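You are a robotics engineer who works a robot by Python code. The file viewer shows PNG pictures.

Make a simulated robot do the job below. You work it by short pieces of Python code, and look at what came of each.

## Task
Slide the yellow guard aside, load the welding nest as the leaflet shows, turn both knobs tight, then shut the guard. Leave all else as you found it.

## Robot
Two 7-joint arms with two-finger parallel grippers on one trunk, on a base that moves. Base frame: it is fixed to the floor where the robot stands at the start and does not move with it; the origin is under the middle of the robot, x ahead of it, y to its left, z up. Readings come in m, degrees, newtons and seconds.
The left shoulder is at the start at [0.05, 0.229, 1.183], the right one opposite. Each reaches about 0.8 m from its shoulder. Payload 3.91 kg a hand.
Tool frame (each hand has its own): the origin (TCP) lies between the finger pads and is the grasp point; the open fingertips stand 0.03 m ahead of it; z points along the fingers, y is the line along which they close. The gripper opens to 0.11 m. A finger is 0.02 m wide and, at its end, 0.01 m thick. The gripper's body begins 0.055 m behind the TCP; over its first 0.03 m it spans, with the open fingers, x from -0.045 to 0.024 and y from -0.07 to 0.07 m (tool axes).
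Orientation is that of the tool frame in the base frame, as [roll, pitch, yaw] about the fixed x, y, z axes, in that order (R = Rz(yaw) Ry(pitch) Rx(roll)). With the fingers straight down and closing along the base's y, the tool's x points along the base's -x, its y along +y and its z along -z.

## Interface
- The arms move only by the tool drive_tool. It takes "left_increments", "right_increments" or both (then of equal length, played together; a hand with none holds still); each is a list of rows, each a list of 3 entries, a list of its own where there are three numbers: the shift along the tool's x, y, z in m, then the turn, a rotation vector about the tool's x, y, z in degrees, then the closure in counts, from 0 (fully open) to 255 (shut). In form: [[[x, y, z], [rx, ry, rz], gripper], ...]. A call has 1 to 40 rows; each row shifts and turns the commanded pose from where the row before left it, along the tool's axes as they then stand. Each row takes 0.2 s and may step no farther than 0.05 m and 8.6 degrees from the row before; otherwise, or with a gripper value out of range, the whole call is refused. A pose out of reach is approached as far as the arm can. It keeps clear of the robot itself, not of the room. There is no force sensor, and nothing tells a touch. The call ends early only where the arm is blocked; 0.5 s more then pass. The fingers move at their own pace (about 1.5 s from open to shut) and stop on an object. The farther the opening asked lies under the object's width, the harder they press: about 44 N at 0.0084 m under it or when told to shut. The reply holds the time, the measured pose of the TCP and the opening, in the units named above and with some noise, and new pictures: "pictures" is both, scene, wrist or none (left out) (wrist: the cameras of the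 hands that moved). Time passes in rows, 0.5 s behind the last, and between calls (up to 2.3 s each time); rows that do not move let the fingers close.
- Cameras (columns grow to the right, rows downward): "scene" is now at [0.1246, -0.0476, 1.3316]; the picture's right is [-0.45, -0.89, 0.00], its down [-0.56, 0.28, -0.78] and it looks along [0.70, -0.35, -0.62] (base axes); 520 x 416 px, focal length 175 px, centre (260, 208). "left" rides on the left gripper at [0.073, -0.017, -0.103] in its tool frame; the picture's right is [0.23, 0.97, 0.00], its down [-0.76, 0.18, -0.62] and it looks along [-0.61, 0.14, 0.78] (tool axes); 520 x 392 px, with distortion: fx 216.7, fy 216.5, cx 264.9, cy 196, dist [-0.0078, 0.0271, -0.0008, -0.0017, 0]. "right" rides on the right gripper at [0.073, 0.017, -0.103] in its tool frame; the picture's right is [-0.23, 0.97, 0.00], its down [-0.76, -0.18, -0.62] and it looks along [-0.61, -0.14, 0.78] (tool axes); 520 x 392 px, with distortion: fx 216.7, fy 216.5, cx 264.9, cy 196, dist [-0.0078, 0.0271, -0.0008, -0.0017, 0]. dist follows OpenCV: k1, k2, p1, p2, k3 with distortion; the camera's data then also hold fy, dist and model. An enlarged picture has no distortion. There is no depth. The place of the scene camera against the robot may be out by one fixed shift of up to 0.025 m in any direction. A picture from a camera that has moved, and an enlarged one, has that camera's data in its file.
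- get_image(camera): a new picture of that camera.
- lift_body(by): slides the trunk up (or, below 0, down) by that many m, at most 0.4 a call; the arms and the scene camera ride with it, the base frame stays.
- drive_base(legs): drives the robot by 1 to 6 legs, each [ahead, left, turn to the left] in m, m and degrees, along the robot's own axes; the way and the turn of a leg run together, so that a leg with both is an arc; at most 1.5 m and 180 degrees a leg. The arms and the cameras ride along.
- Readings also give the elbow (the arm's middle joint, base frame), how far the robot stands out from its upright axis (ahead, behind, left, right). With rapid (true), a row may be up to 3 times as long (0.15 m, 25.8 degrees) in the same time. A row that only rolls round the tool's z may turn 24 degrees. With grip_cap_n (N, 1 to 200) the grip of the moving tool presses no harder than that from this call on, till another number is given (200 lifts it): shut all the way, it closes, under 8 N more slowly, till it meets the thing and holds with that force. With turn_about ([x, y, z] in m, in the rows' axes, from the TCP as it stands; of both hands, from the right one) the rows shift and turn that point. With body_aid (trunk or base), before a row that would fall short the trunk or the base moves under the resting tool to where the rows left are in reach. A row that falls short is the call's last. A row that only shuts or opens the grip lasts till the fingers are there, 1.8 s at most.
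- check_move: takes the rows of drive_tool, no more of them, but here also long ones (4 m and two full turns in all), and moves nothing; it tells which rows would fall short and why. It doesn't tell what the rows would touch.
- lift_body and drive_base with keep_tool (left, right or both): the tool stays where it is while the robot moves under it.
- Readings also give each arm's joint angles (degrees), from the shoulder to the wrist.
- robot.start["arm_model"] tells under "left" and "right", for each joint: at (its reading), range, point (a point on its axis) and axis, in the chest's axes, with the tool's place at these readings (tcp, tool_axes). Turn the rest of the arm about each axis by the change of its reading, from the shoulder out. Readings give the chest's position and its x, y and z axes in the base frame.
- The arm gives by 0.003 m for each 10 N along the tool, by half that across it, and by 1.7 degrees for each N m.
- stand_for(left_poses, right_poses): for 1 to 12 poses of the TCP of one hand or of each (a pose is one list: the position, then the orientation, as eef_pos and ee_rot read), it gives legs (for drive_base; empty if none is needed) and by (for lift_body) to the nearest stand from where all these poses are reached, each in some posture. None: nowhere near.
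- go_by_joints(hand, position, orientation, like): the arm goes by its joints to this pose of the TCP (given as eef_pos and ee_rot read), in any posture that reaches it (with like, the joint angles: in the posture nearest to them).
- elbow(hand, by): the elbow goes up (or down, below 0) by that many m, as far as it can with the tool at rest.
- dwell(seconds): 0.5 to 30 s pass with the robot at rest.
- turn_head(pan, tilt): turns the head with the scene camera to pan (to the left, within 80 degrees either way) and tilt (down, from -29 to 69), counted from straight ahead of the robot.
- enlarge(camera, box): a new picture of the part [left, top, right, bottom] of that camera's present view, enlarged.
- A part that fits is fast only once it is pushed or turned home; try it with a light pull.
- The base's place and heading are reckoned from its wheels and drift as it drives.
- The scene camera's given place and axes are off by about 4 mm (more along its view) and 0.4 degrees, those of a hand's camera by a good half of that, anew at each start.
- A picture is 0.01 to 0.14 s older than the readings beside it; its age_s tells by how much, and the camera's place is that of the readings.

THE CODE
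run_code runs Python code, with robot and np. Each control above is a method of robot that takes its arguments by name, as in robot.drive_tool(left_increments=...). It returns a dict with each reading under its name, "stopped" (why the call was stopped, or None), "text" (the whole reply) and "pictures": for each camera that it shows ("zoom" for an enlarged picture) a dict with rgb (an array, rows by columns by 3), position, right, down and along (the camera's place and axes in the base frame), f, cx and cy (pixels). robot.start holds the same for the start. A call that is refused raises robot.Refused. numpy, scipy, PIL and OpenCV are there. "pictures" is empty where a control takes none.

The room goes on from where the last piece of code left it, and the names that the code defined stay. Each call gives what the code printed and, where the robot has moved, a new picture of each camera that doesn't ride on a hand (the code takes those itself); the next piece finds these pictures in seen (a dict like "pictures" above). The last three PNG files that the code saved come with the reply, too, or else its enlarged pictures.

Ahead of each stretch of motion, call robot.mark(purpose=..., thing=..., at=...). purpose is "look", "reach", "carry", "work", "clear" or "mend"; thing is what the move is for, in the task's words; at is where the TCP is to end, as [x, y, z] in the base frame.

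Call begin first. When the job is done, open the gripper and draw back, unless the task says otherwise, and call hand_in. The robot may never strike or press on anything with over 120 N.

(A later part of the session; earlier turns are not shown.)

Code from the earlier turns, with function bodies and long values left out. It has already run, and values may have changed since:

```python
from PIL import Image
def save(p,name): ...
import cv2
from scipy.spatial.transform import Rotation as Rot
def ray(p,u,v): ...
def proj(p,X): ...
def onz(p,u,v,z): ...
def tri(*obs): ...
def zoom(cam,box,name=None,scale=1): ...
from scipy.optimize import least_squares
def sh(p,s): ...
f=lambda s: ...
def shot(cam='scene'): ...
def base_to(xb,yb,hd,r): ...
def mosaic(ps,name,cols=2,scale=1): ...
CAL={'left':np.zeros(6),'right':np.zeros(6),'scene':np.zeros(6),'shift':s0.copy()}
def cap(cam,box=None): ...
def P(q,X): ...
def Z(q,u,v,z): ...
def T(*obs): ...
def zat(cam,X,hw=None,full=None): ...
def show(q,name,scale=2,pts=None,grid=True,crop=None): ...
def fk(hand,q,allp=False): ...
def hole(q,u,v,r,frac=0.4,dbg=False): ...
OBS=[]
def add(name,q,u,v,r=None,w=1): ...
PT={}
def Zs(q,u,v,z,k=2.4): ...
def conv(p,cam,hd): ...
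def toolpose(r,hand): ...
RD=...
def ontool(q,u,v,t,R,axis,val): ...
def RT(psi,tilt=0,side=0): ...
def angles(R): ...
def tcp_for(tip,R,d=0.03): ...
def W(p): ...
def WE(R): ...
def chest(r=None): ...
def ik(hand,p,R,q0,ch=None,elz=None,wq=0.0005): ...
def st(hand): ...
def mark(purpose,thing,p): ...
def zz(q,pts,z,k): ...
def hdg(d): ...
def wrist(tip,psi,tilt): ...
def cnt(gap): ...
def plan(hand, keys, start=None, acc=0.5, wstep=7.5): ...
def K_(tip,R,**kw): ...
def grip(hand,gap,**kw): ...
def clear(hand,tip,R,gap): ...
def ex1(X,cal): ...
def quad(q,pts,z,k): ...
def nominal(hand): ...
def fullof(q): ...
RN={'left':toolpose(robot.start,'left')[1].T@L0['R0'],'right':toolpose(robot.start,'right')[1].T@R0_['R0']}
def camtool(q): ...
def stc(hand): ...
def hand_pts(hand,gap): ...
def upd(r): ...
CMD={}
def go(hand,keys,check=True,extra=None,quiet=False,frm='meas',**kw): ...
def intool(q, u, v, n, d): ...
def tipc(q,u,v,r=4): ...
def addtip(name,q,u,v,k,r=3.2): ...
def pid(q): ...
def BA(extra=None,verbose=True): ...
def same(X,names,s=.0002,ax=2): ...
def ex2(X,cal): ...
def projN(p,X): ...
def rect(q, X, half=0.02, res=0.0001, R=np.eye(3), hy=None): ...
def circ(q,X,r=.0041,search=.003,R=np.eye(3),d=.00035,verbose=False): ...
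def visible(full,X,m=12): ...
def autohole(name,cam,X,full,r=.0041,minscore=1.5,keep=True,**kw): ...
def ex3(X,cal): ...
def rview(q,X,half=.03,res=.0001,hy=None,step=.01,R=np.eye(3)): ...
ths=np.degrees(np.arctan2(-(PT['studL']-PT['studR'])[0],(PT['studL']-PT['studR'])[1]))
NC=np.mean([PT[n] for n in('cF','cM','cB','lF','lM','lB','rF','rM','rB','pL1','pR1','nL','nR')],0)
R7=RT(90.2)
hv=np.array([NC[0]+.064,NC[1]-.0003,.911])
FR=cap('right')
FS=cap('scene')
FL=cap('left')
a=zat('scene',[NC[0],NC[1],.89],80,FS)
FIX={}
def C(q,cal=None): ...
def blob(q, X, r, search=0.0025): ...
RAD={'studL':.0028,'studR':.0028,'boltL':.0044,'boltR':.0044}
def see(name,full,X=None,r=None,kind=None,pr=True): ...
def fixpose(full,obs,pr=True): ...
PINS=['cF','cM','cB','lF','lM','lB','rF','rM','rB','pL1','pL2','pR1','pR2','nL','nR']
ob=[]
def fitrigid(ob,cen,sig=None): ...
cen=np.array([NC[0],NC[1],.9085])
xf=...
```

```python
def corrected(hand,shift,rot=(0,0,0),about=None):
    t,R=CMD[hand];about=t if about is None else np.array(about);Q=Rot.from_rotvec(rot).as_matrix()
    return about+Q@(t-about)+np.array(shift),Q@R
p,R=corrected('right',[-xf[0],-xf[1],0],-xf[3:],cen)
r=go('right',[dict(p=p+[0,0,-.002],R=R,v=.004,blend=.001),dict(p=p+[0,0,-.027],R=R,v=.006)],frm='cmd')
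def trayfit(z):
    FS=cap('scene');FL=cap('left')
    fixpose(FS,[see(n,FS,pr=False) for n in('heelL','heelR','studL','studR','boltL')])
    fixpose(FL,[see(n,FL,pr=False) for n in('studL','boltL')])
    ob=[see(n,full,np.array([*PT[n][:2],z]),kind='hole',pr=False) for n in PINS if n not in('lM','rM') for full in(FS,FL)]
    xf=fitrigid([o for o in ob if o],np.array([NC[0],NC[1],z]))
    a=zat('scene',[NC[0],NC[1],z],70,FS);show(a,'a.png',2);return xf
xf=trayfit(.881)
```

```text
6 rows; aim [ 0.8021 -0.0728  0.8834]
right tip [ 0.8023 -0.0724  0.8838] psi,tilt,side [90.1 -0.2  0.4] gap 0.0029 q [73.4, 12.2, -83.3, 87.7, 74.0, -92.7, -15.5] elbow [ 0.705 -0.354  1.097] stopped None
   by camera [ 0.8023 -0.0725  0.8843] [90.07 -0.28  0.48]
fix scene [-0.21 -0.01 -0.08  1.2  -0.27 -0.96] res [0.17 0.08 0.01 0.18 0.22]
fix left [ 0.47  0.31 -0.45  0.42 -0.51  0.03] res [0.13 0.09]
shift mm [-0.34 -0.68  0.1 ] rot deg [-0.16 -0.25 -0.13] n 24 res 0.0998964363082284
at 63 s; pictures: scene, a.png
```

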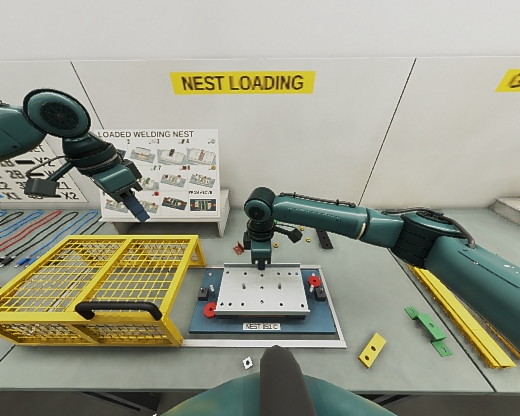

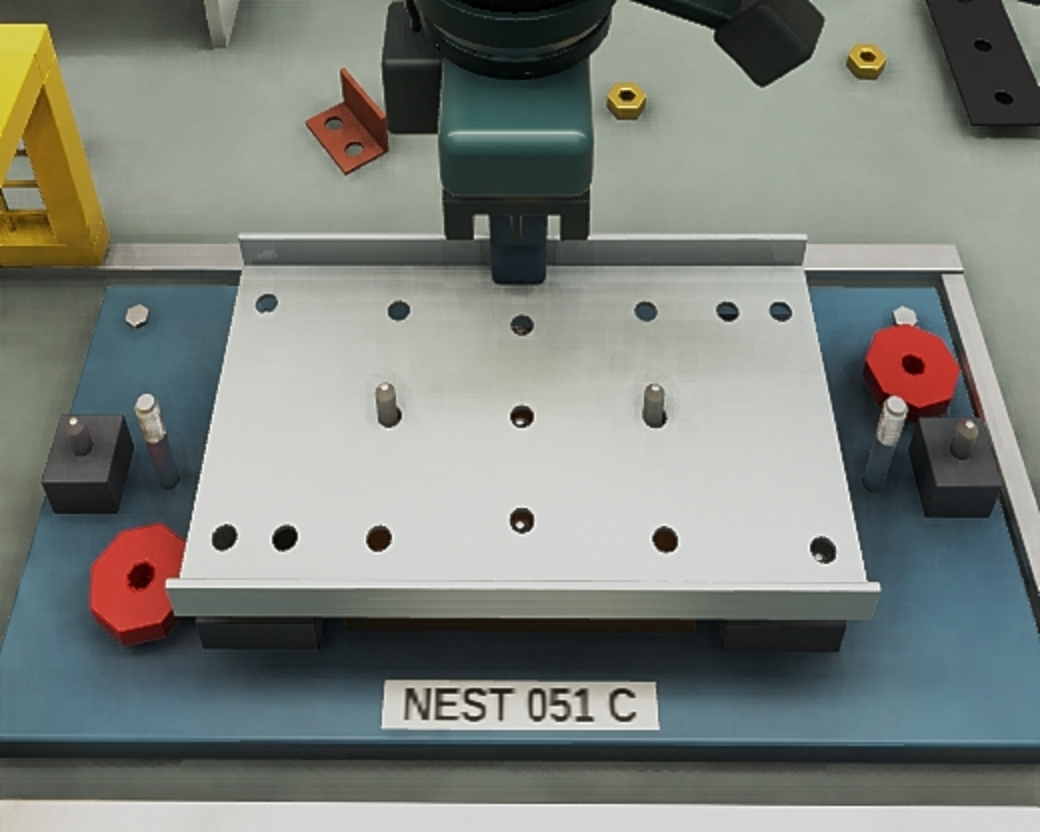

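```python
p,R=corrected('right',[.0003,.0006,0],-xf[3:]*.8,[NC[0],NC[1],.881])
r=go('right',[dict(p=p+[0,0,-.003],R=R,v=.004,blend=.001),dict(p=p+[0,0,-.0243],R=R,v=.005)],frm='cmd')
xf=trayfit(.8576)
```

```text
6 rows; aim [ 0.8024 -0.0721  0.8589]
right tip [ 0.8038 -0.0719  0.8605] psi,tilt,side [90.2 -0.1  0.9] gap 0.0029 q [72.3, 12.0, -85.3, 86.0, 73.5, -90.0, -16.6] elbow [ 0.703 -0.354  1.089] stopped None
   by camera [ 0.8029 -0.0722  0.8609] [90.14 -0.14  0.99]
fix scene [-0.28 -0.   -0.    1.06 -0.25 -0.98] res [0.16 0.13 0.05 0.21 0.2 ]
fix left [ 1.3   0.49 -0.61  0.68 -0.98  0.48] res [0.18 0.1 ]
shift mm [ 0.19 -0.27  0.93] rot deg [0.18 0.13 0.05] n 15 res 0.16159677392436944
at 64 s; pictures: scene, a.png
```

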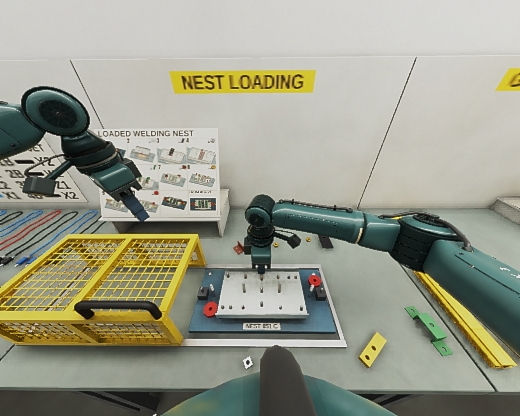

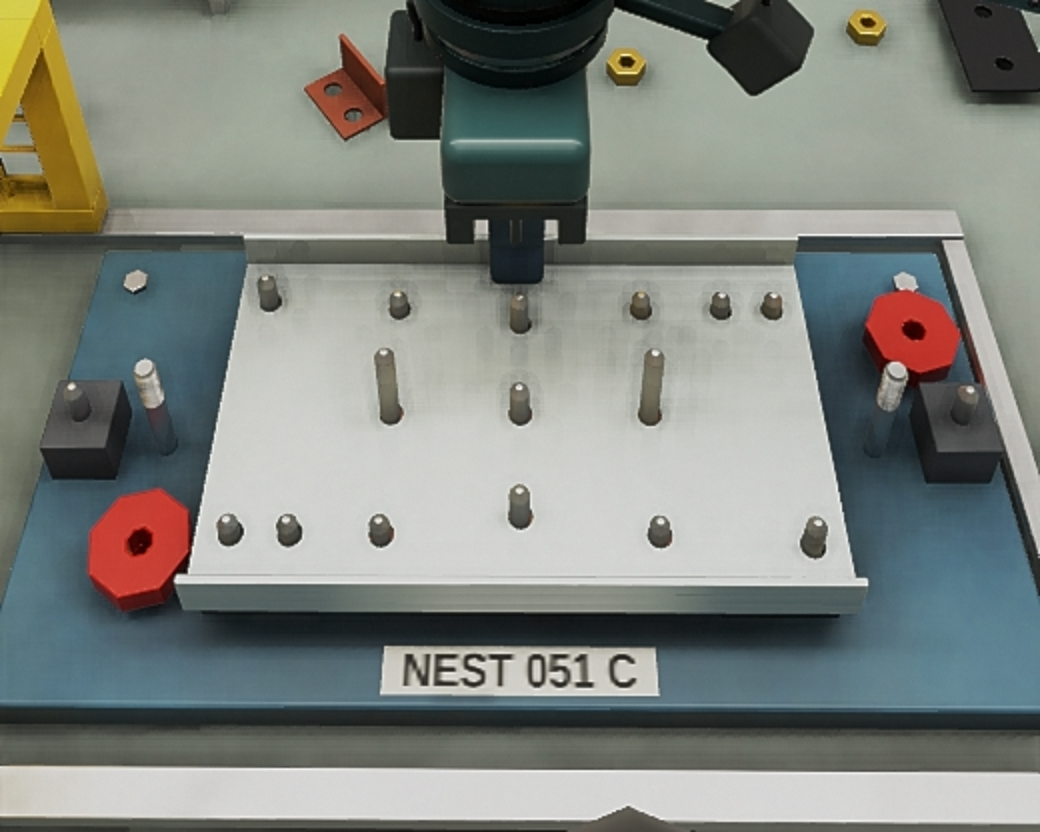

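```python
ZB=.8197;ZT=.858
for n in('st1','st2','st3'): PT[n]=T(*[(o[1],o[2],o[3]) for o in OBS if o[0]==n])[0]
t,R=CMD['right'];CMD['right']=(t,R)
mark('clear','tray',t+[0,0,.06])
r=grip('right',.011)
hv=np.array([*PT['st2'][:2],.865]);R6=RT(0)
mark('reach','black strip',tcp_for(hv,R6))
r=go('right',[dict(p=t+[0,0,.065],R=R,v=.025,gap=.011,blend=.025),K_(hv+[-.02,.02,.06],R6,gap=.052,blend=.04),K_(hv,R6,v=.025)],frm='cmd')
FR=cap('right');show(FR,'a.png',2,pts=[PT[n] for n in('st1','st2','st3')])
for n in('st1','st2','st3'): o=see(n,FR,kind='hole')
q=zat('right',PT['st2'],110,FR);Image.fromarray(rview(q,PT['st2'].round(3),.06,.00015,hy=.04)).save('b.png')
```

```text
right tip [ 0.8024 -0.0715  0.8587] psi,tilt,side [90.3 -0.   0.8] gap 0.011 q [72.1, 12.0, -85.3, 86.1, 73.3, -89.8, -16.6] elbow [ 0.704 -0.356  1.085] stopped None
19 rows; aim [ 0.9716 -0.3125  0.865 ]
right tip [ 0.9719 -0.3131  0.8645] psi,tilt,side [-0.2 -0.1 -0.1] gap 0.052 q [73.8, 24.1, -74.3, 49.6, 73.0, -87.2, 24.5] elbow [ 0.692 -0.417  1.104] stopped None
   by camera [ 0.9717 -0.3118  0.8642] [-0.11 -0.17  0.14]
  st1 right [-0.1   0.01] s 3.7 BAD
  st2 right [0.07 0.01] s 1.7 BAD
  st3 right [-0.05  0.09] s 3.9 BAD
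at 70 s; pictures: scene, a.png, b.png
```

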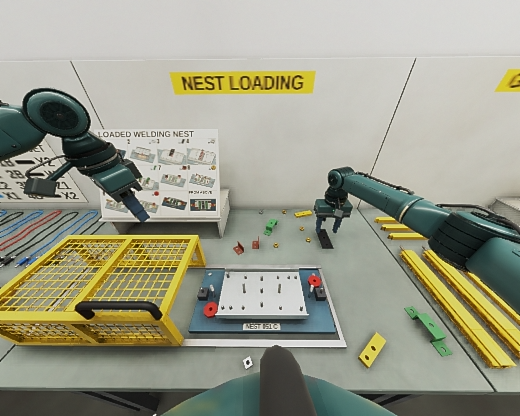

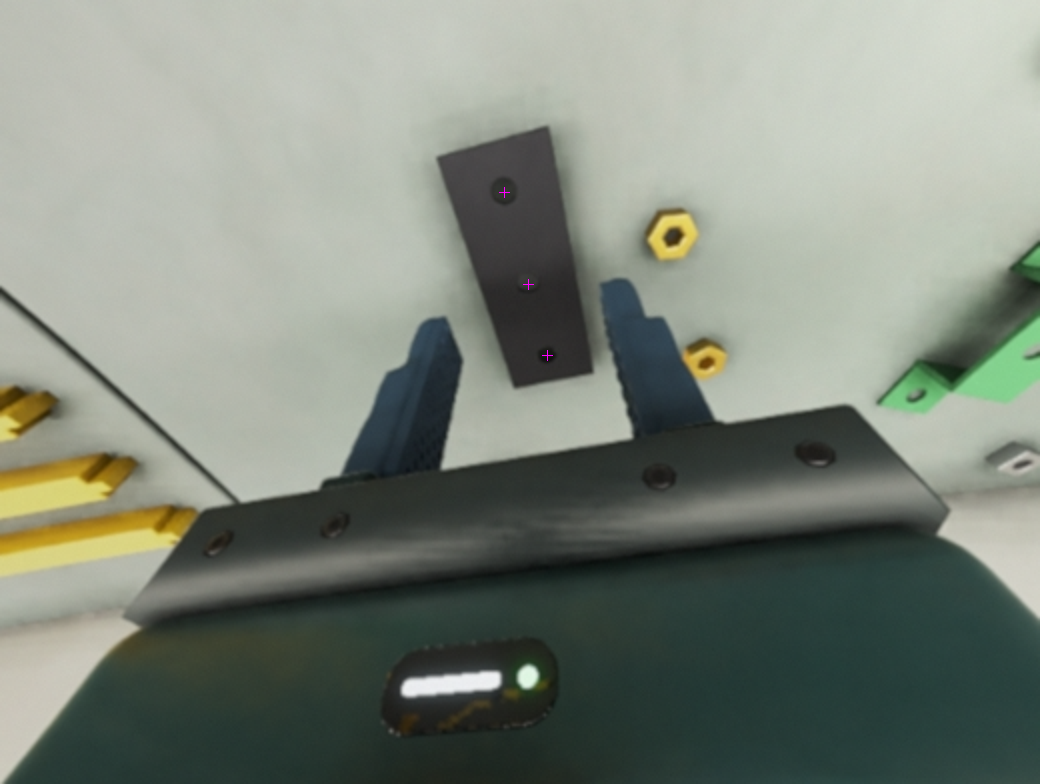

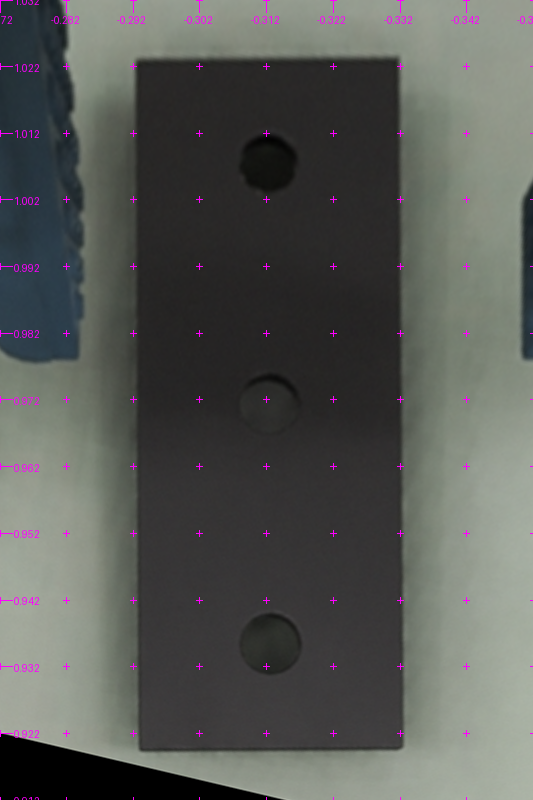

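```python
tp=np.array([.9715,-.3125,.8287]);R6=RT(.2)
r=go('right',[K_(tp,R6,v=.012)],frm='cmd')
r=grip('right',0,grip_cap_n=22)
FR0=cap('right')
for n in('st1','st2','st3'): o=see(n,FR0,kind='hole')
hv=np.array([NC[0],NC[1],.8835])
mark('carry','black strip',tcp_for([NC[0],NC[1],.859],R6))
r=go('right',[K_(tp+[0,0,.025],R6,v=.015,blend=.01),K_([.95,-.29,.935],R6,blend=.05),K_(hv+[0,0,.055],R6,blend=.025),K_(hv,R6,v=.018)],frm='cmd')
FR=cap('right');FS=cap('scene');FL=cap('left')
show(FR,'a.png',2,pts=[PT[n] for n in PINS]);show(zat('scene',[NC[0],NC[1],.88],70,FS),'b.png',2)
```

```text
4 rows; aim [ 0.9715 -0.3125  0.8287]
right tip [ 0.972  -0.3125  0.8281] psi,tilt,side [-0.2 -0.1 -0.2] gap 0.052 q [70.8, 22.0, -74.4, 45.3, 71.7, -83.3, 22.4] elbow [ 0.693 -0.406  1.09 ] stopped None
   by camera [ 0.9721 -0.3121  0.8268] [-0.2  -0.22  0.07]
right tip [ 0.9719 -0.3126  0.828 ] psi,tilt,side [ 0.1 -0.2 -0.2] gap 0.0392 q [70.7, 22.0, -74.4, 45.3, 71.6, -83.3, 22.1] elbow [ 0.693 -0.406  1.09 ] stopped None
  st1 right [-0.41 -1.81] s 3.8 BAD
  st2 right [-0.6  -1.79] s 2.1 BAD
  st3 right [-0.5 -1.9] s 4.2 BAD
15 rows; aim [ 0.7402 -0.0727  0.8835]
right tip [ 0.7404 -0.072   0.881 ] psi,tilt,side [ 0.1 -0.2 -0.2] gap 0.0392 q [70.2, 14.7, -83.5, 101.6, 71.5, -95.0, 85.3] elbow [ 0.698 -0.365  1.082] stopped None
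   by camera [ 0.7404 -0.0721  0.8814] [ 0.19 -0.12  0.04]
at 75 s; pictures: scene, a.png, b.png
```

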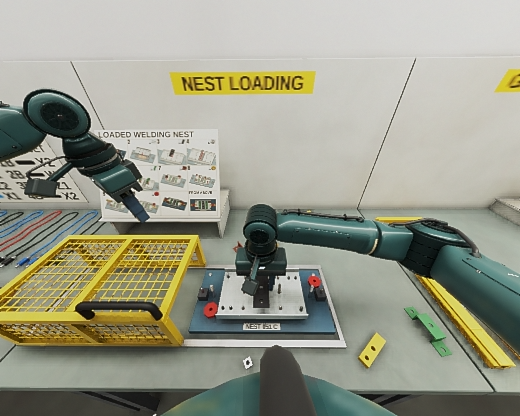

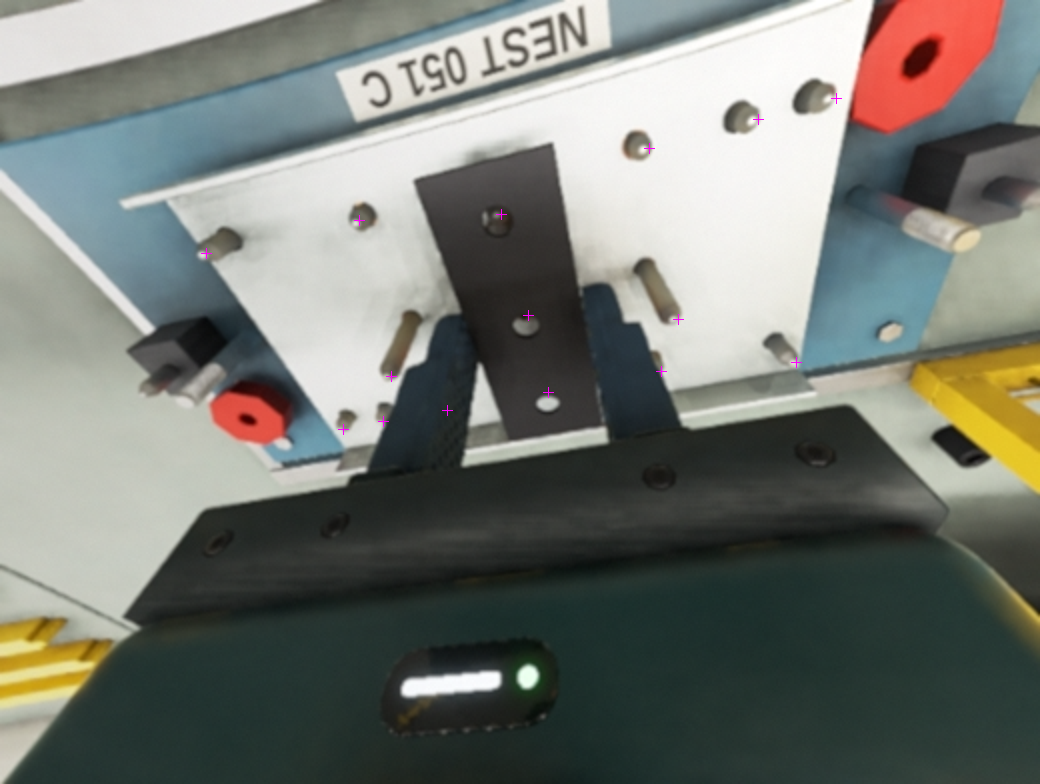

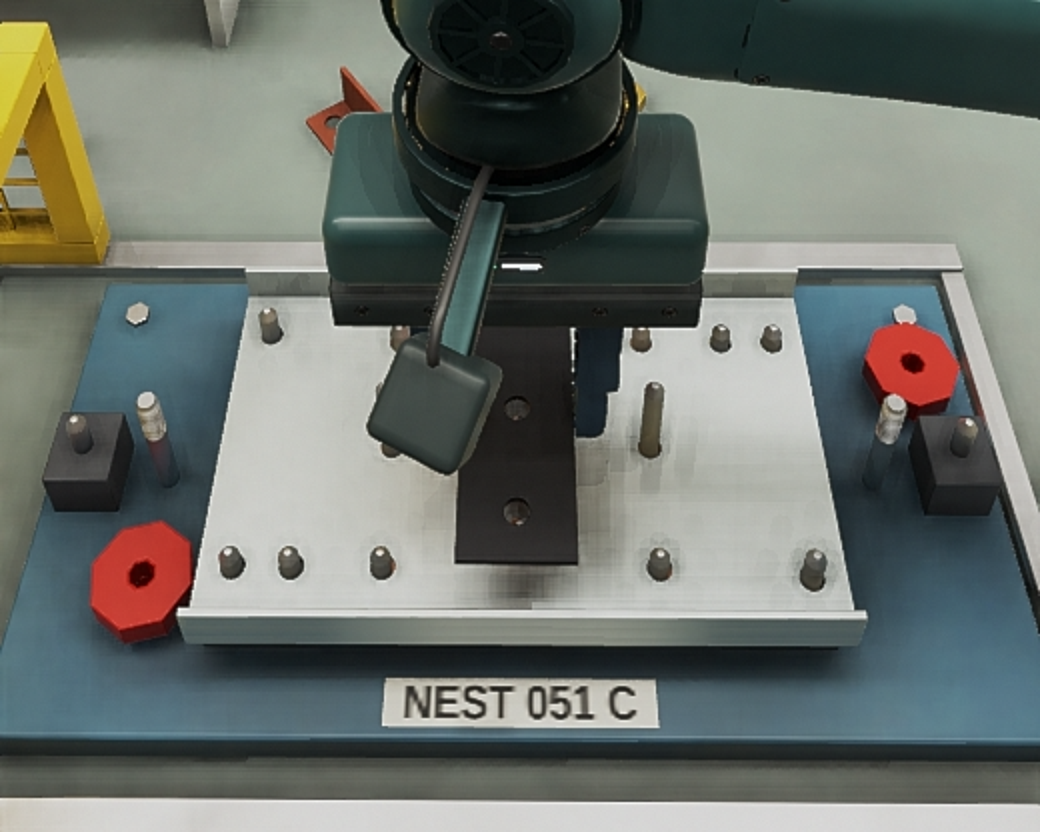

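```python
def reg(full,names,keep=False,pr=False):
    FIX.pop(pid(full),None)
    ob=[see(n,full,pr=pr) for n in names];ob=[o for o in ob if o]
    fixpose(full,ob,pr=False)
    ob=[see(n,full,pr=False) for n in names];ob=[o for o in ob if o and np.linalg.norm(Z(o[1],o[2],o[3],o[4][2])-o[4])<.0012]
    print([o[0] for o in ob],end=' ');fixpose(full,ob)
    if keep:
        for o in ob: OBS.append((o[0],o[1],o[2],o[3],1))
    return ob
reg(FR,['lF','rF','pL1','pL2','nR','lM','rM','nL','studL','boltL','pR1'],keep=True,pr=True)
reg(FS,['heelL','heelR','studL','studR','boltL','rM','nR','pL1','pR1','nL'],keep=True)
reg(FL,['studL','boltL','nL','pL1','pL2','lM','lF','lB'],keep=True)
def seeh(name,full,X,r=.0043,ms=1.5,pr=True,**kw):
    if not visible(full,X): return None
    q=zat(full['cam'],X,full=full);Y,s_,rr=circ(q,X,r,d=.0006 if full['cam']=='scene' else .00035,**kw)
    if pr: print(' ',name,full['cam'],((Y-X)*1000)[:2].round(2),'s',round(s_,1),'r',round(rr*1000,2))
    return (name,q,*P(q,Y),np.array(X)) if s_>ms else None
z=.8862
ob=[seeh(n,full,[*PT[n][:2],z]) for n in('cF','cM','cB') for full in(FR,FS,FL) if not(full is not FR and n=='cB')]
xf=fitrigid([o for o in ob if o],np.array([NC[0],NC[1],z]),sig=np.array([.01,.01,.002,.003,.005,.05]))
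Image.new('RGB',(8,8)).save('a.png')
```

```text
lF right [ 0.23 -1.57] s 102.2 
  rF right [ 0.94 -1.44] s 99.6 
  pL1 right [-0.17 -1.99] s 107.2 
  pL2 right [ 0.07 -1.63] s 98.5 
  nR right [ 0.55 -1.56] s 80.1 
  lM right [ 0.01 -1.32] s 75.2 
  rM right [ 0.28 -1.33] s 49.8 
  nL right [ 0.09 -1.25] s 72.8 
  studL right [-0.31 -1.64] s 41.6 
  boltL right [-0.08 -1.61] s 60.8 
  pR1 right [ 0.66 -1.38] s 66.2 
['lF', 'rF', 'pL1', 'pL2', 'nR', 'lM', 'rM', 'nL', 'studL', 'boltL', 'pR1'] fix right [-0.14  1.3   0.24  1.78  1.15 -2.2 ] res [0.02 0.52 0.35 0.05 0.05 0.11 0.09 0.16 0.15 0.14 0.03]
['heelL', 'heelR', 'studL', 'studR', 'boltL', 'rM', 'nR', 'pL1', 'pR1', 'nL'] fix scene [-0.21 -0.13  0.03  0.9  -0.38 -0.52] res [0.24 0.2  0.07 0.43 0.24 0.19 0.1  0.23 0.4  0.09]
['studL', 'boltL', 'nL', 'pL1', 'pL2', 'lM', 'lF', 'lB'] fix left [ 1.41  0.75  0.09  0.22 -0.77 -0.18] res [0.38 0.06 0.13 0.16 0.13 0.1  0.18 0.15]
  cF right [-0.43  1.12] s 2.0 r 4.5
  cF scene [-0.56  1.07] s 4.1 r 4.5
  cF left [-0.4   1.09] s 5.5 r 4.4
  cM right [-1.14  1.06] s 7.2 r 4.1
  cM scene [-0.61  0.85] s 3.6 r 4.4
  cM left [-0.24  0.24] s 0.1 r 4.4
  cB right [-0.49  1.04] s 7.9 r 4.4
shift mm [-0.48  0.99 -0.19] rot deg [-0.    0.01 -0.05] n 6 res 0.1294183188717772
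at 75 s; pictures: a.png
```

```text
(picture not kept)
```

```python
p,R=corrected('right',[-xf[0],-xf[1],0])
r=go('right',[dict(p=p+[0,0,-.002],R=R,v=.004,blend=.001),dict(p=p+[0,0,-.0224],R=R,v=.006)],frm='cmd')
FR=cap('right');show(FR,'a.png',2)
```

```text
5 rows; aim [ 0.7406 -0.0737  0.8611]
right tip [ 0.7421 -0.0725  0.8613] psi,tilt,side [ 0.1 -0.2 -0.2] gap 0.0392 q [68.3, 14.9, -84.9, 100.3, 69.4, -93.1, 84.2] elbow [ 0.694 -0.37   1.073] stopped None
   by camera [ 0.7424 -0.0728  0.8606] [ 0.01 -0.16  0.15]
at 77 s; pictures: scene, a.png
```

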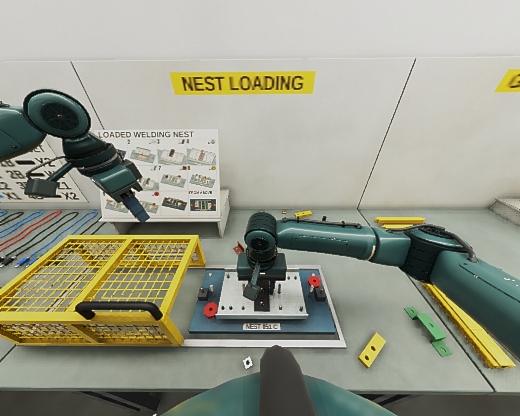

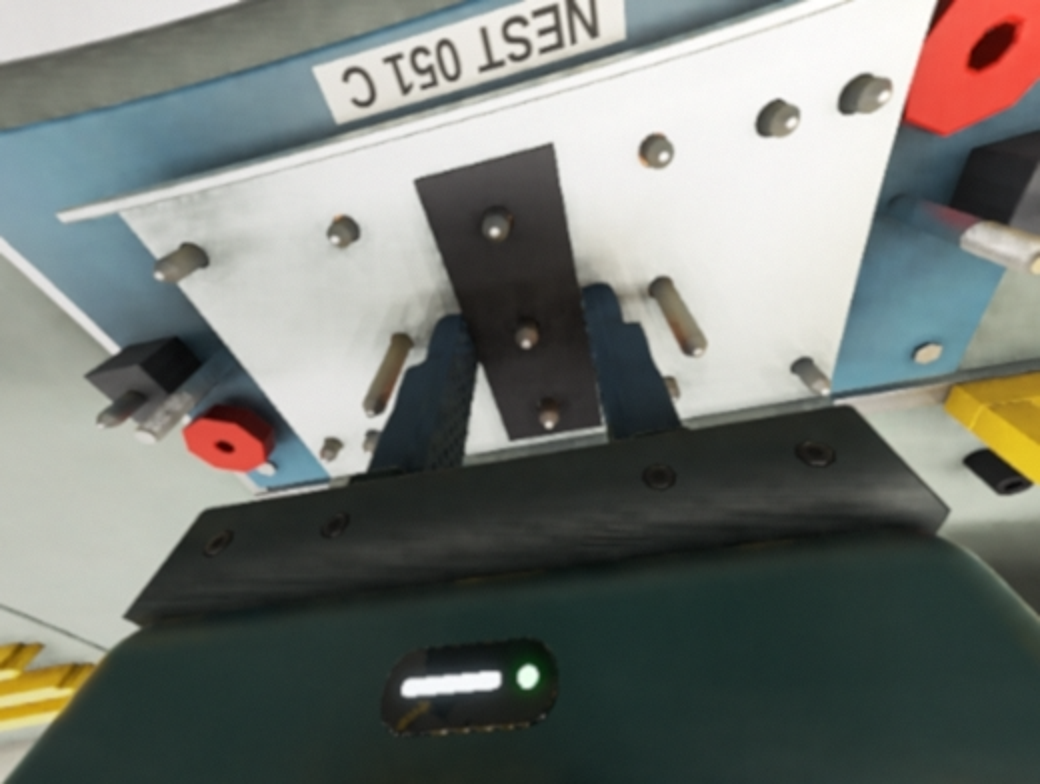

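```python
reg(FR,['lF','rF','pL1','pL2','nR','lM','rM','nL','cF','cM','cB','boltL','pR1'],keep=True)
FIX.clear();BA(extra=ex3)
PT['heelR']=PT.get('heelR');NC=np.mean([PT[n] for n in PINS if n[0]!='p' or n[-1]=='1'],0);print(NC,PT['cM'],PT['blkFL'],PT['t8'])
def truetip(full):
    c=C(full);Rc=np.array([c['right'],c['down'],c['along']]).T;cal=CAL[full['cam']]
    R0=Rc@Rot.from_rotvec(cal[3:]).as_matrix().T;t0=c['position']-R0@cal[:3];Rt=R0@RN[full['cam']].T
    return t0-Rt@nominal(full['cam'])+Rt[:,2]*.03,Rt
reg(FR,['lF','rF','pL1','pL2','nR','lM','rM','nL','cF','cM','cB','boltL','pR1']);print(truetip(FR)[0])
FS=cap('scene');q=zat('scene',PT['nutF'],full=FS);q2=zat('right',[NC[0],NC[1],.862],60,FR)
mosaic([rview(q,[.6,-.043,.8277],.03),show(q2,None,1.3)],'a.png')
t,R=camtool(FR)
```

```text
['lF', 'rF', 'pL1', 'pL2', 'nR', 'lM', 'rM', 'nL', 'cF', 'cM', 'cB', 'boltL', 'pR1'] fix right [-0.62  0.82  0.14  0.2   1.77  0.42] res [0.03 0.41 0.36 0.1  0.17 0.19 0.21 0.17 0.17 0.77 0.44 0.1  0.19]
left [-1.79 -1.3   2.    0.95 -0.17  1.13] sd [0.7 1.1 1.1 1.3 1.4 1.3]
right [ 0.75  0.76 -1.99  3.66 -1.16  0.12] sd [0.6 1.  1.  1.4 1.4 1.3]
scene [-0.25  0.64  0.02  4.51 -8.92  1.1 ] sd [3.9 3.9 3.9 1.4 1.7 1.3]
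shift [ -9.29   6.48 -13.82] sd [4.  4.1 4.2]
stands {1: array([ 0.7,  0.5, -0.3]), 2: array([-0., -0.,  0.])} pose rms [0.35 0.26 0.29 0.46 0.56 0.81]
rms mm 0.19731238662730122 worst [('cM', 'left', 0.91), ('slv2', 'left', 0.8), ('h1', 'right', 0.77), ('h1', 'left', 0.6), ('rF', 'left', 0.59)]
[ 0.7403 -0.0732  0.8764] [ 0.7404 -0.0733  0.8771] [0.6821 0.0342 0.8551] [ 0.9218 -0.421   0.8225]
['lF', 'rF', 'pL1', 'pL2', 'nR', 'lM', 'rM', 'nL', 'cF', 'cM', 'cB', 'boltL', 'pR1'] fix right [-0.42  0.09 -0.16 -0.73  0.73  1.24] res [0.01 0.06 0.04 0.01 0.1  0.04 0.05 0.04 0.05 0.22 0.15 0.   0.09]
[ 0.7419 -0.0727  0.8604]
at 77 s; pictures: a.png
```

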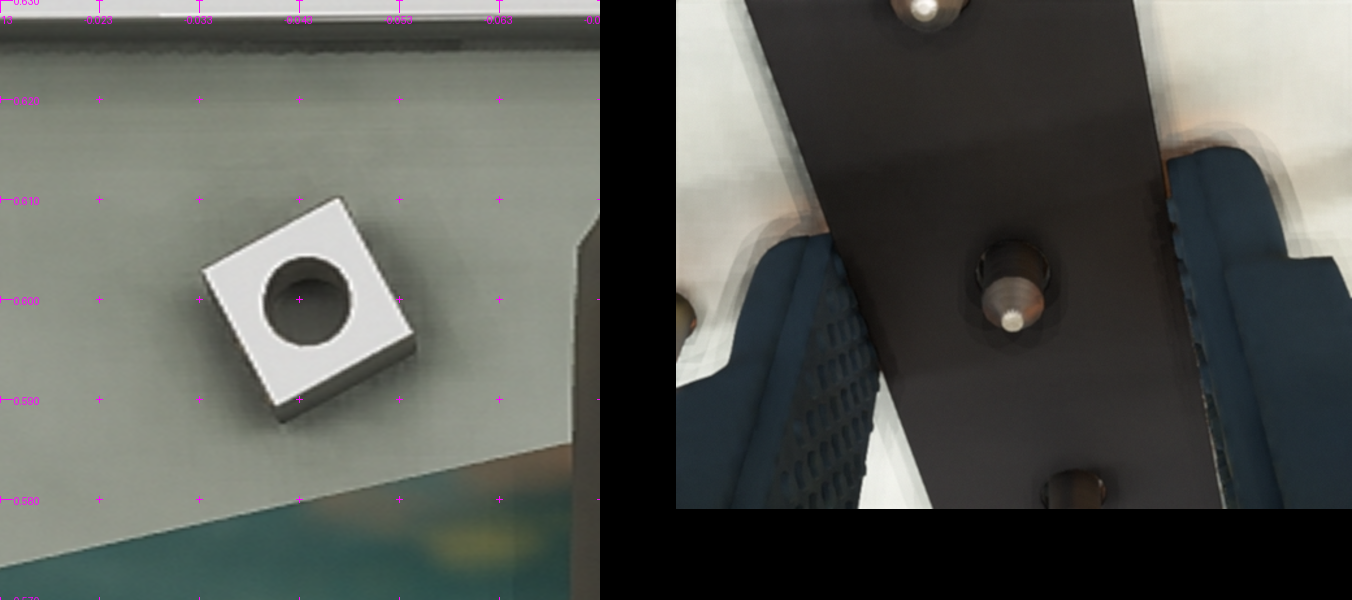

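```python
p,R=corrected('right',[-.0004,0,-.0017])
r=go('right',[dict(p=p,R=R,v=.004)],frm='cmd',quiet=True)
mark('clear','black strip',p+[0,0,.05])
r=grip('right',.046)
R8=RT(29,-6);hv=np.array([.5998,-.0438,.855])
mark('reach','square nut',tcp_for(hv,R8))
r=go('right',[dict(p=p+[0,0,.062],R=R,v=.025,gap=.046,blend=.015),K_(hv+[.005,0,.06],R8,gap=.024,blend=.025),K_(hv,R8,v=.025)],frm='cmd')
FR=cap('right');FS=cap('scene');q=zat('right',[.5998,-.0438,.8277],full=FR)
mosaic([rview(q,[.5998,-.0438,.8277],.03),show(FR,None,1.3)],'a.png');show(zat('scene',[NC[0],NC[1],.88],70,FS),'b.png',2)
```

```text
right tip [ 0.7412 -0.0727  0.8589] psi,tilt,side [ 0.1 -0.2 -0.2] gap 0.0462 q [68.2, 14.9, -85.0, 100.5, 69.2, -93.0, 84.3] elbow [ 0.693 -0.371  1.071] stopped None
10 rows; aim [ 0.5998 -0.0438  0.855 ]
right tip [ 0.5994 -0.0429  0.8547] psi,tilt,side [29.  -6.1 -0. ] gap 0.0238 q [68.7, 6.1, -94.8, 113.8, 73.9, -93.4, 79.8] elbow [ 0.699 -0.321  1.065] stopped None
   by camera [ 0.6003 -0.043   0.856 ] [29.05 -6.3   0.1 ]
at 81 s; pictures: scene, a.png, b.png
```

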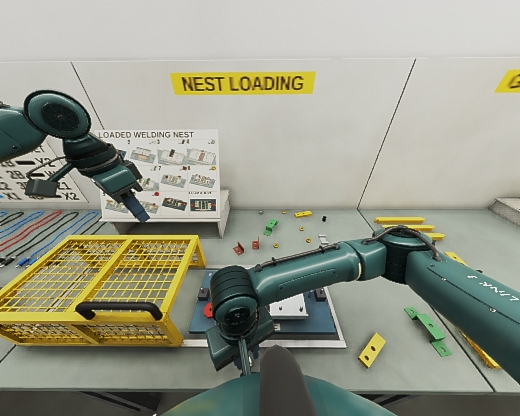

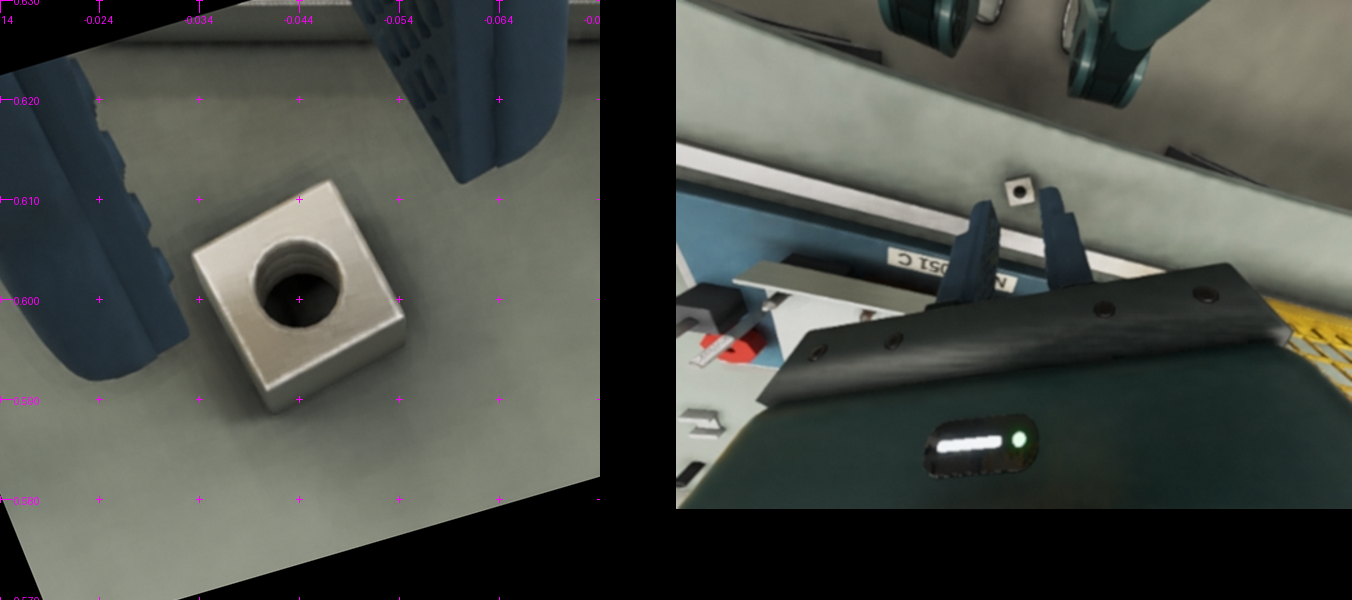

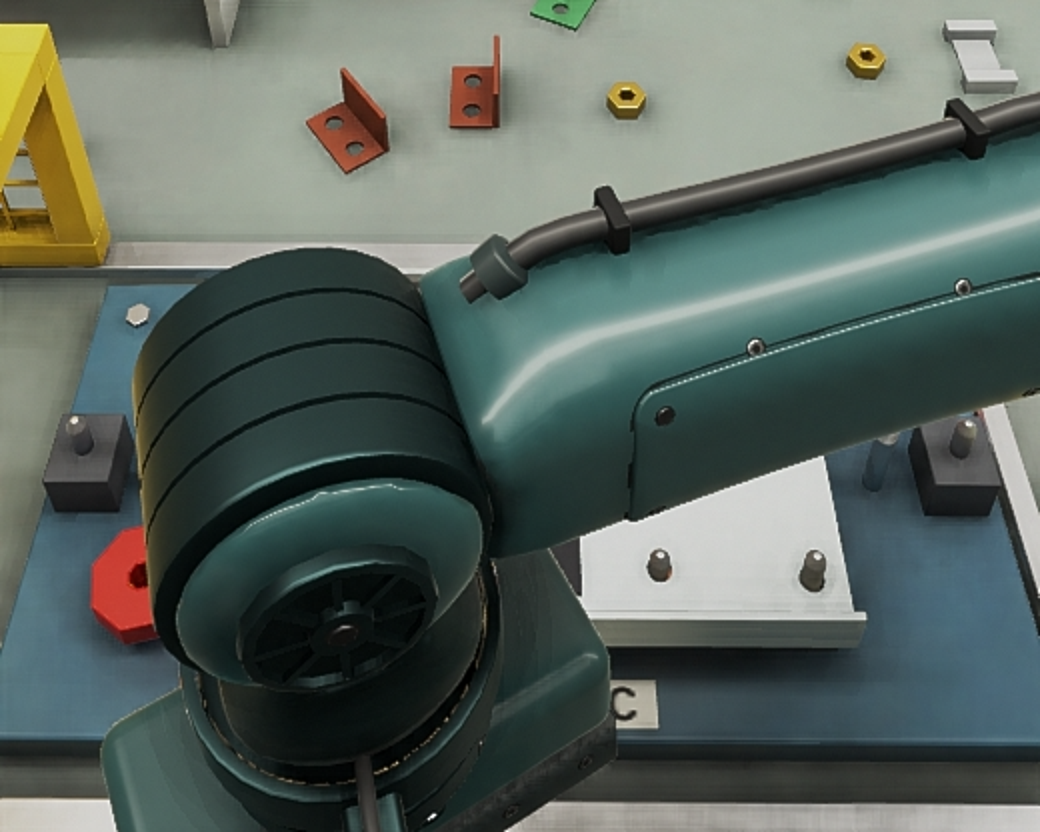

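```python
HELD={}
def cmdtip(hand): t,R=CMD[hand];return t+R[:,2]*.03
def fused(hand,full):
    a_,_=truetip(full)
    if pid(full) in FIX: return a_
    t,R=toolpose(RD,hand);return (a_+t+R[:,2]*.03+.5*cmdtip(hand))/2.5
def softfix(hand,full):
    # no landmarks: pull the camera pose to the mean of camera, reading and aim
    FIX.pop(pid(full),None);d=fused(hand,full)-truetip(full)[0];FIX[pid(full)]=np.concatenate([d,np.zeros(3)]);return truetip(full)[0]
def descend(hand,full,X,ztip,R=None,v=.01,gap=None):
    tt,_=truetip(full);R=CMD[hand][1] if R is None else R
    aim=cmdtip(hand)+np.array([X[0]-tt[0],X[1]-tt[1],ztip-tt[2]]);kw={} if gap is None else dict(gap=gap)
    h=min(.015,(cmdtip(hand)[2]-aim[2])*.6)
    return go(hand,[K_(aim+[0,0,h],R,v=.02,blend=.004,**kw),K_(aim,R,v=v)],frm='cmd')
def held(hand,pts,r=.0043,name='a.png'):
    # pts: world guesses of hole centres (top face) just after closing; stores them in the tool frame
    full=cap(hand);softfix(hand,full);tt,R=truetip(full);out=[];ims=[]
    for X in pts:
        o=seeh('held',full,np.array(X),r=r,ms=0);Y=Z(o[1],o[2],o[3],X[2]);out.append(R.T@(Y-tt));ims.append(show(o[1],None,1,pts=[Y]))
    HELD[hand]=np.array(out);print('in tool (from tip) mm',HELD[hand]*1000);return ims
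def carry_aim(hand,R,X,i=0): return np.array(X)-R@HELD[hand][i]
softfix('right',FR);o=seeh('nutF',FR,[.6005,-.0436,.8277]);X=Z(o[1],o[2],o[3],.8277)
r=descend('right',FR,X,.822)
r=grip('right',0,grip_cap_n=20)
ims=held('right',[X])
R9=RT(.1,-6);hv=carry_aim('right',R9,[*PT['cF'][:2],.8925])
mark('carry','square nut',tcp_for(hv-[0,0,.0235],R9))
r=go('right',[K_(cmdtip('right')+[0,0,.085],R8,v=.03,blend=.035),K_(hv+[0,0,.03],R9,blend=.02),K_(hv,R9,v=.015)],frm='cmd')
FR=cap('right');mosaic(ims+[show(FR,None,1,pts=[PT[n] for n in PINS])],'a.png',2,1.3)
```

```text
nutF right [-0.09 -0.17] s 8.6 r 4.2
4 rows; aim [ 0.6004 -0.0444  0.8217]
right tip [ 0.6014 -0.0446  0.8218] psi,tilt,side [29.  -6.1  0.1] gap 0.0238 q [66.7, 6.6, -98.6, 111.2, 70.4, -89.6, 78.0] elbow [ 0.694 -0.326  1.059] stopped None
   by camera [ 0.6019 -0.0437  0.8211] [29.02 -6.17  0.18]
right tip [ 0.6014 -0.0447  0.8217] psi,tilt,side [29.  -6.1  0.1] gap 0.0157 q [66.7, 6.6, -98.6, 111.2, 70.4, -89.6, 78.0] elbow [ 0.694 -0.326  1.059] stopped None
  held right [ 0.42 -1.51] s 6.8 r 4.2
in tool (from tip) mm [[ 1.677  -0.5978 -6.1494]]
10 rows; aim [ 0.7052 -0.0727  0.8862]
right tip [ 0.7066 -0.0734  0.8855] psi,tilt,side [ 0.2 -6.  -0. ] gap 0.0156 q [72.7, 15.4, -86.1, 104.3, 79.8, -93.6, 88.3] elbow [ 0.701 -0.374  1.091] stopped None
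   by camera [ 0.7052 -0.0733  0.8841] [ 0.16 -6.3   0.07]
at 85 s; pictures: scene, a.png
```

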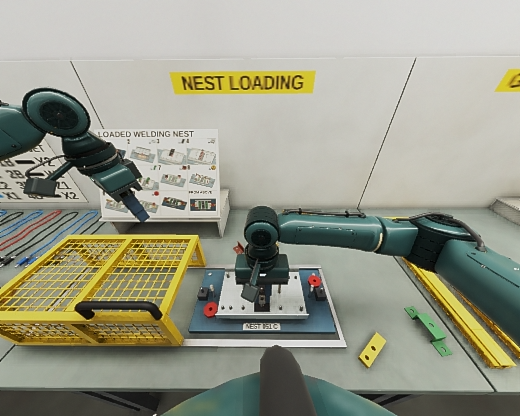

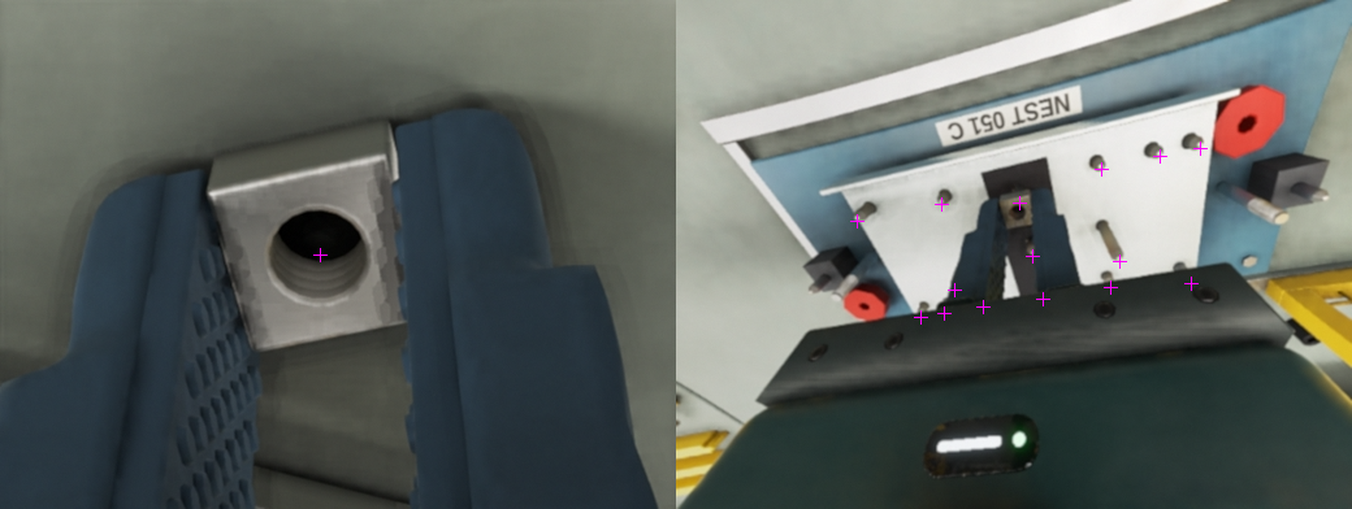

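```python
LM=['lF','rF','pL1','pL2','nR','lM','rM','nL','cF','cM','cB','boltL','pR1','pR2','lB','rB','studL','studR','heelL','heelR']
def unocc(full,X):
    # crude test: is the sight line to X free of the hand itself?
    hand=full['cam']
    if hand=='scene': return True
    t,R=camtool(full);o=R.T@(C(full)['position']-t);e=R.T@(np.array(X)-t);s_=np.linspace(0,1,120)[:,None];L_=o+(e-o)*s_;h=RD[hand+'_finger_gap']/2
    body=(np.abs(L_[:,0])<.027)&(np.abs(L_[:,1])<.058)&(L_[:,2]<-.053)
    fing=(np.abs(L_[:,0])<.012)&(np.abs(L_[:,1])>h-.002)&(np.abs(L_[:,1])<h+.017)&(L_[:,2]<.032)
    return not(body|fing).any()
def reg(full,names=None,keep=False,pr=False):
    names=[n for n in (names or LM) if visible(full,PT[n]) and unocc(full,PT[n])]
    if full['cam']=='scene': FIX.pop(pid(full),None)
    else: softfix(full['cam'],full)
    ob=[see(n,full,pr=pr) for n in names];ob=[o for o in ob if o]
    if len(ob)>=3:
        D=np.array([Z(o[1],o[2],o[3],o[4][2])-o[4] for o in ob]);ob=[o for o,d in zip(ob,D) if np.linalg.norm(d-np.median(D,0))<.0013]
    fixpose(full,ob,pr=False)
    ob=[see(n,full,pr=False) for n in names];ob=[o for o in ob if o and np.linalg.norm(Z(o[1],o[2],o[3],o[4][2])-o[4])<.0008]
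    print([o[0] for o in ob],end=' ');fixpose(full,ob)
    if keep:
        for o in ob: OBS.append((o[0],o[1],o[2],o[3],1))
    return ob
def align(hand,pins,r=.0043,names=None,keep=True,others=()):
    full=cap(hand);reg(full,[n for n in (names or LM) if n not in pins],keep=keep);tt,R=truetip(full);print('true tip',tt,angles(R).round(2),'aim',cmdtip(hand))
    ims=[];offs=[];Ys=[]
    for h,n in zip(HELD[hand],pins):
        X=tt+R@h;o=seeh(n,full,X,r=r,ms=0,search=.0015);Y=Z(o[1],o[2],o[3],X[2]);Ys.append(Y);offs.append((Y-PT[n])[:2]);ims.append(show(o[1],None,1,pts=[Y,PT[n]]))
        print('  ',n,'offset mm',((Y-PT[n])[:2]*1000).round(2),'top z',round(X[2],4))
    for f_ in others:
        for Y,n in zip(Ys,pins):
            o=seeh(n,f_,Y,r=r,ms=0,search=.002)
            if o: ims.append(show(o[1],None,1,pts=[Y,PT[n]]))
    return np.array(offs),np.array(Ys),ims,full
offs,Ys,ims,FR=align('right',['cF'])
mosaic(ims,'a.png',2,1.5)
```

```text
['lF', 'rF', 'pL1', 'pL2', 'nR', 'studL', 'studR', 'heelL', 'heelR'] fix right [ 1.09 -0.24  0.97 -0.47 -1.22  0.03] res [0.08 0.13 0.03 0.06 0.14 0.09 0.12 0.08 0.12]
true tip [ 0.7064 -0.0736  0.8851] [ 0.15 -6.23  0.04] aim [ 0.7052 -0.0727  0.8862]
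  cF right [ 0.15 -0.15] s 6.4 r 4.2
   cF offset mm [ 1.45 -1.02] top z 0.8914
at 85 s; pictures: a.png
```

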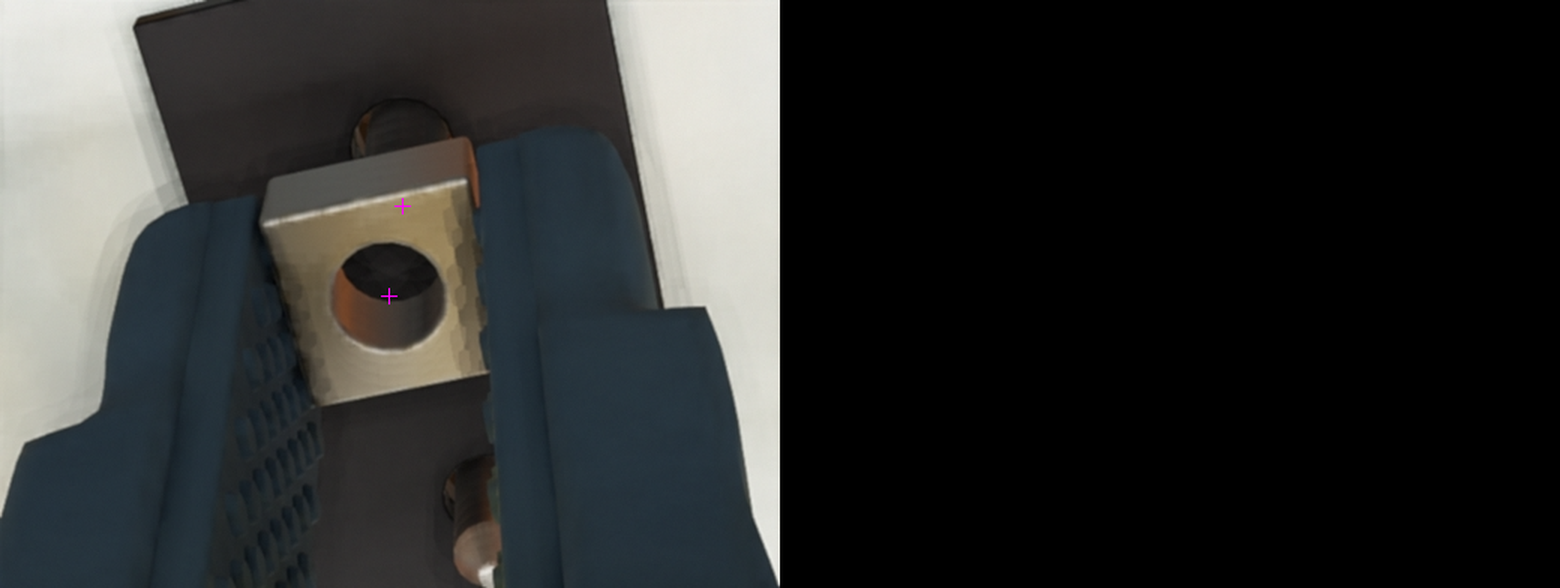

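```python
def lower(hand,offs,Ys,ztop,rotz=0,v=.006,extra=.0003):
    o=np.mean(offs,0);cen=Ys.mean(0)
    p,R=corrected(hand,[-o[0],-o[1],0],[0,0,np.radians(rotz)],cen);dz=cen[2]-ztop+extra
    r=go(hand,[dict(p=p+[0,0,-.0015],R=R,v=.004,blend=.001),dict(p=p+[0,0,-dz],R=R,v=v)],frm='cmd')
    full=cap(hand);reg(full);tt,R=truetip(full);Xs=[tt+R@h for h in HELD[hand]];print('top now',np.array(Xs),'wanted',ztop)
    q=zat(hand,np.mean(Xs,0),60 if len(Xs)==1 else 110,full);return show(q,None,1,pts=Xs)
im=lower('right',offs,Ys,.869);mosaic([im],'a.png',1,1.6)
```

```text
5 rows; aim [ 0.7037 -0.0717  0.8635]
right tip [ 0.7049 -0.0731  0.8645] psi,tilt,side [ 0.2 -6.1 -0.2] gap 0.0156 q [70.8, 15.0, -87.8, 103.1, 77.4, -91.9, 87.8] elbow [ 0.698 -0.37   1.082] stopped None
   by camera [ 0.7045 -0.0724  0.8633] [ 0.22 -6.24 -0.27]
['lF', 'rF', 'pL1', 'pL2', 'nR', 'cF', 'studL', 'heelR'] fix right [ 0.26  0.19  0.42  1.78 -0.51 -0.69] res [0.14 0.1  0.05 0.07 0.22 0.2  0.17 0.05]
top now [[ 0.7038 -0.0725  0.8701]] wanted 0.869
at 87 s; pictures: scene, a.png
```

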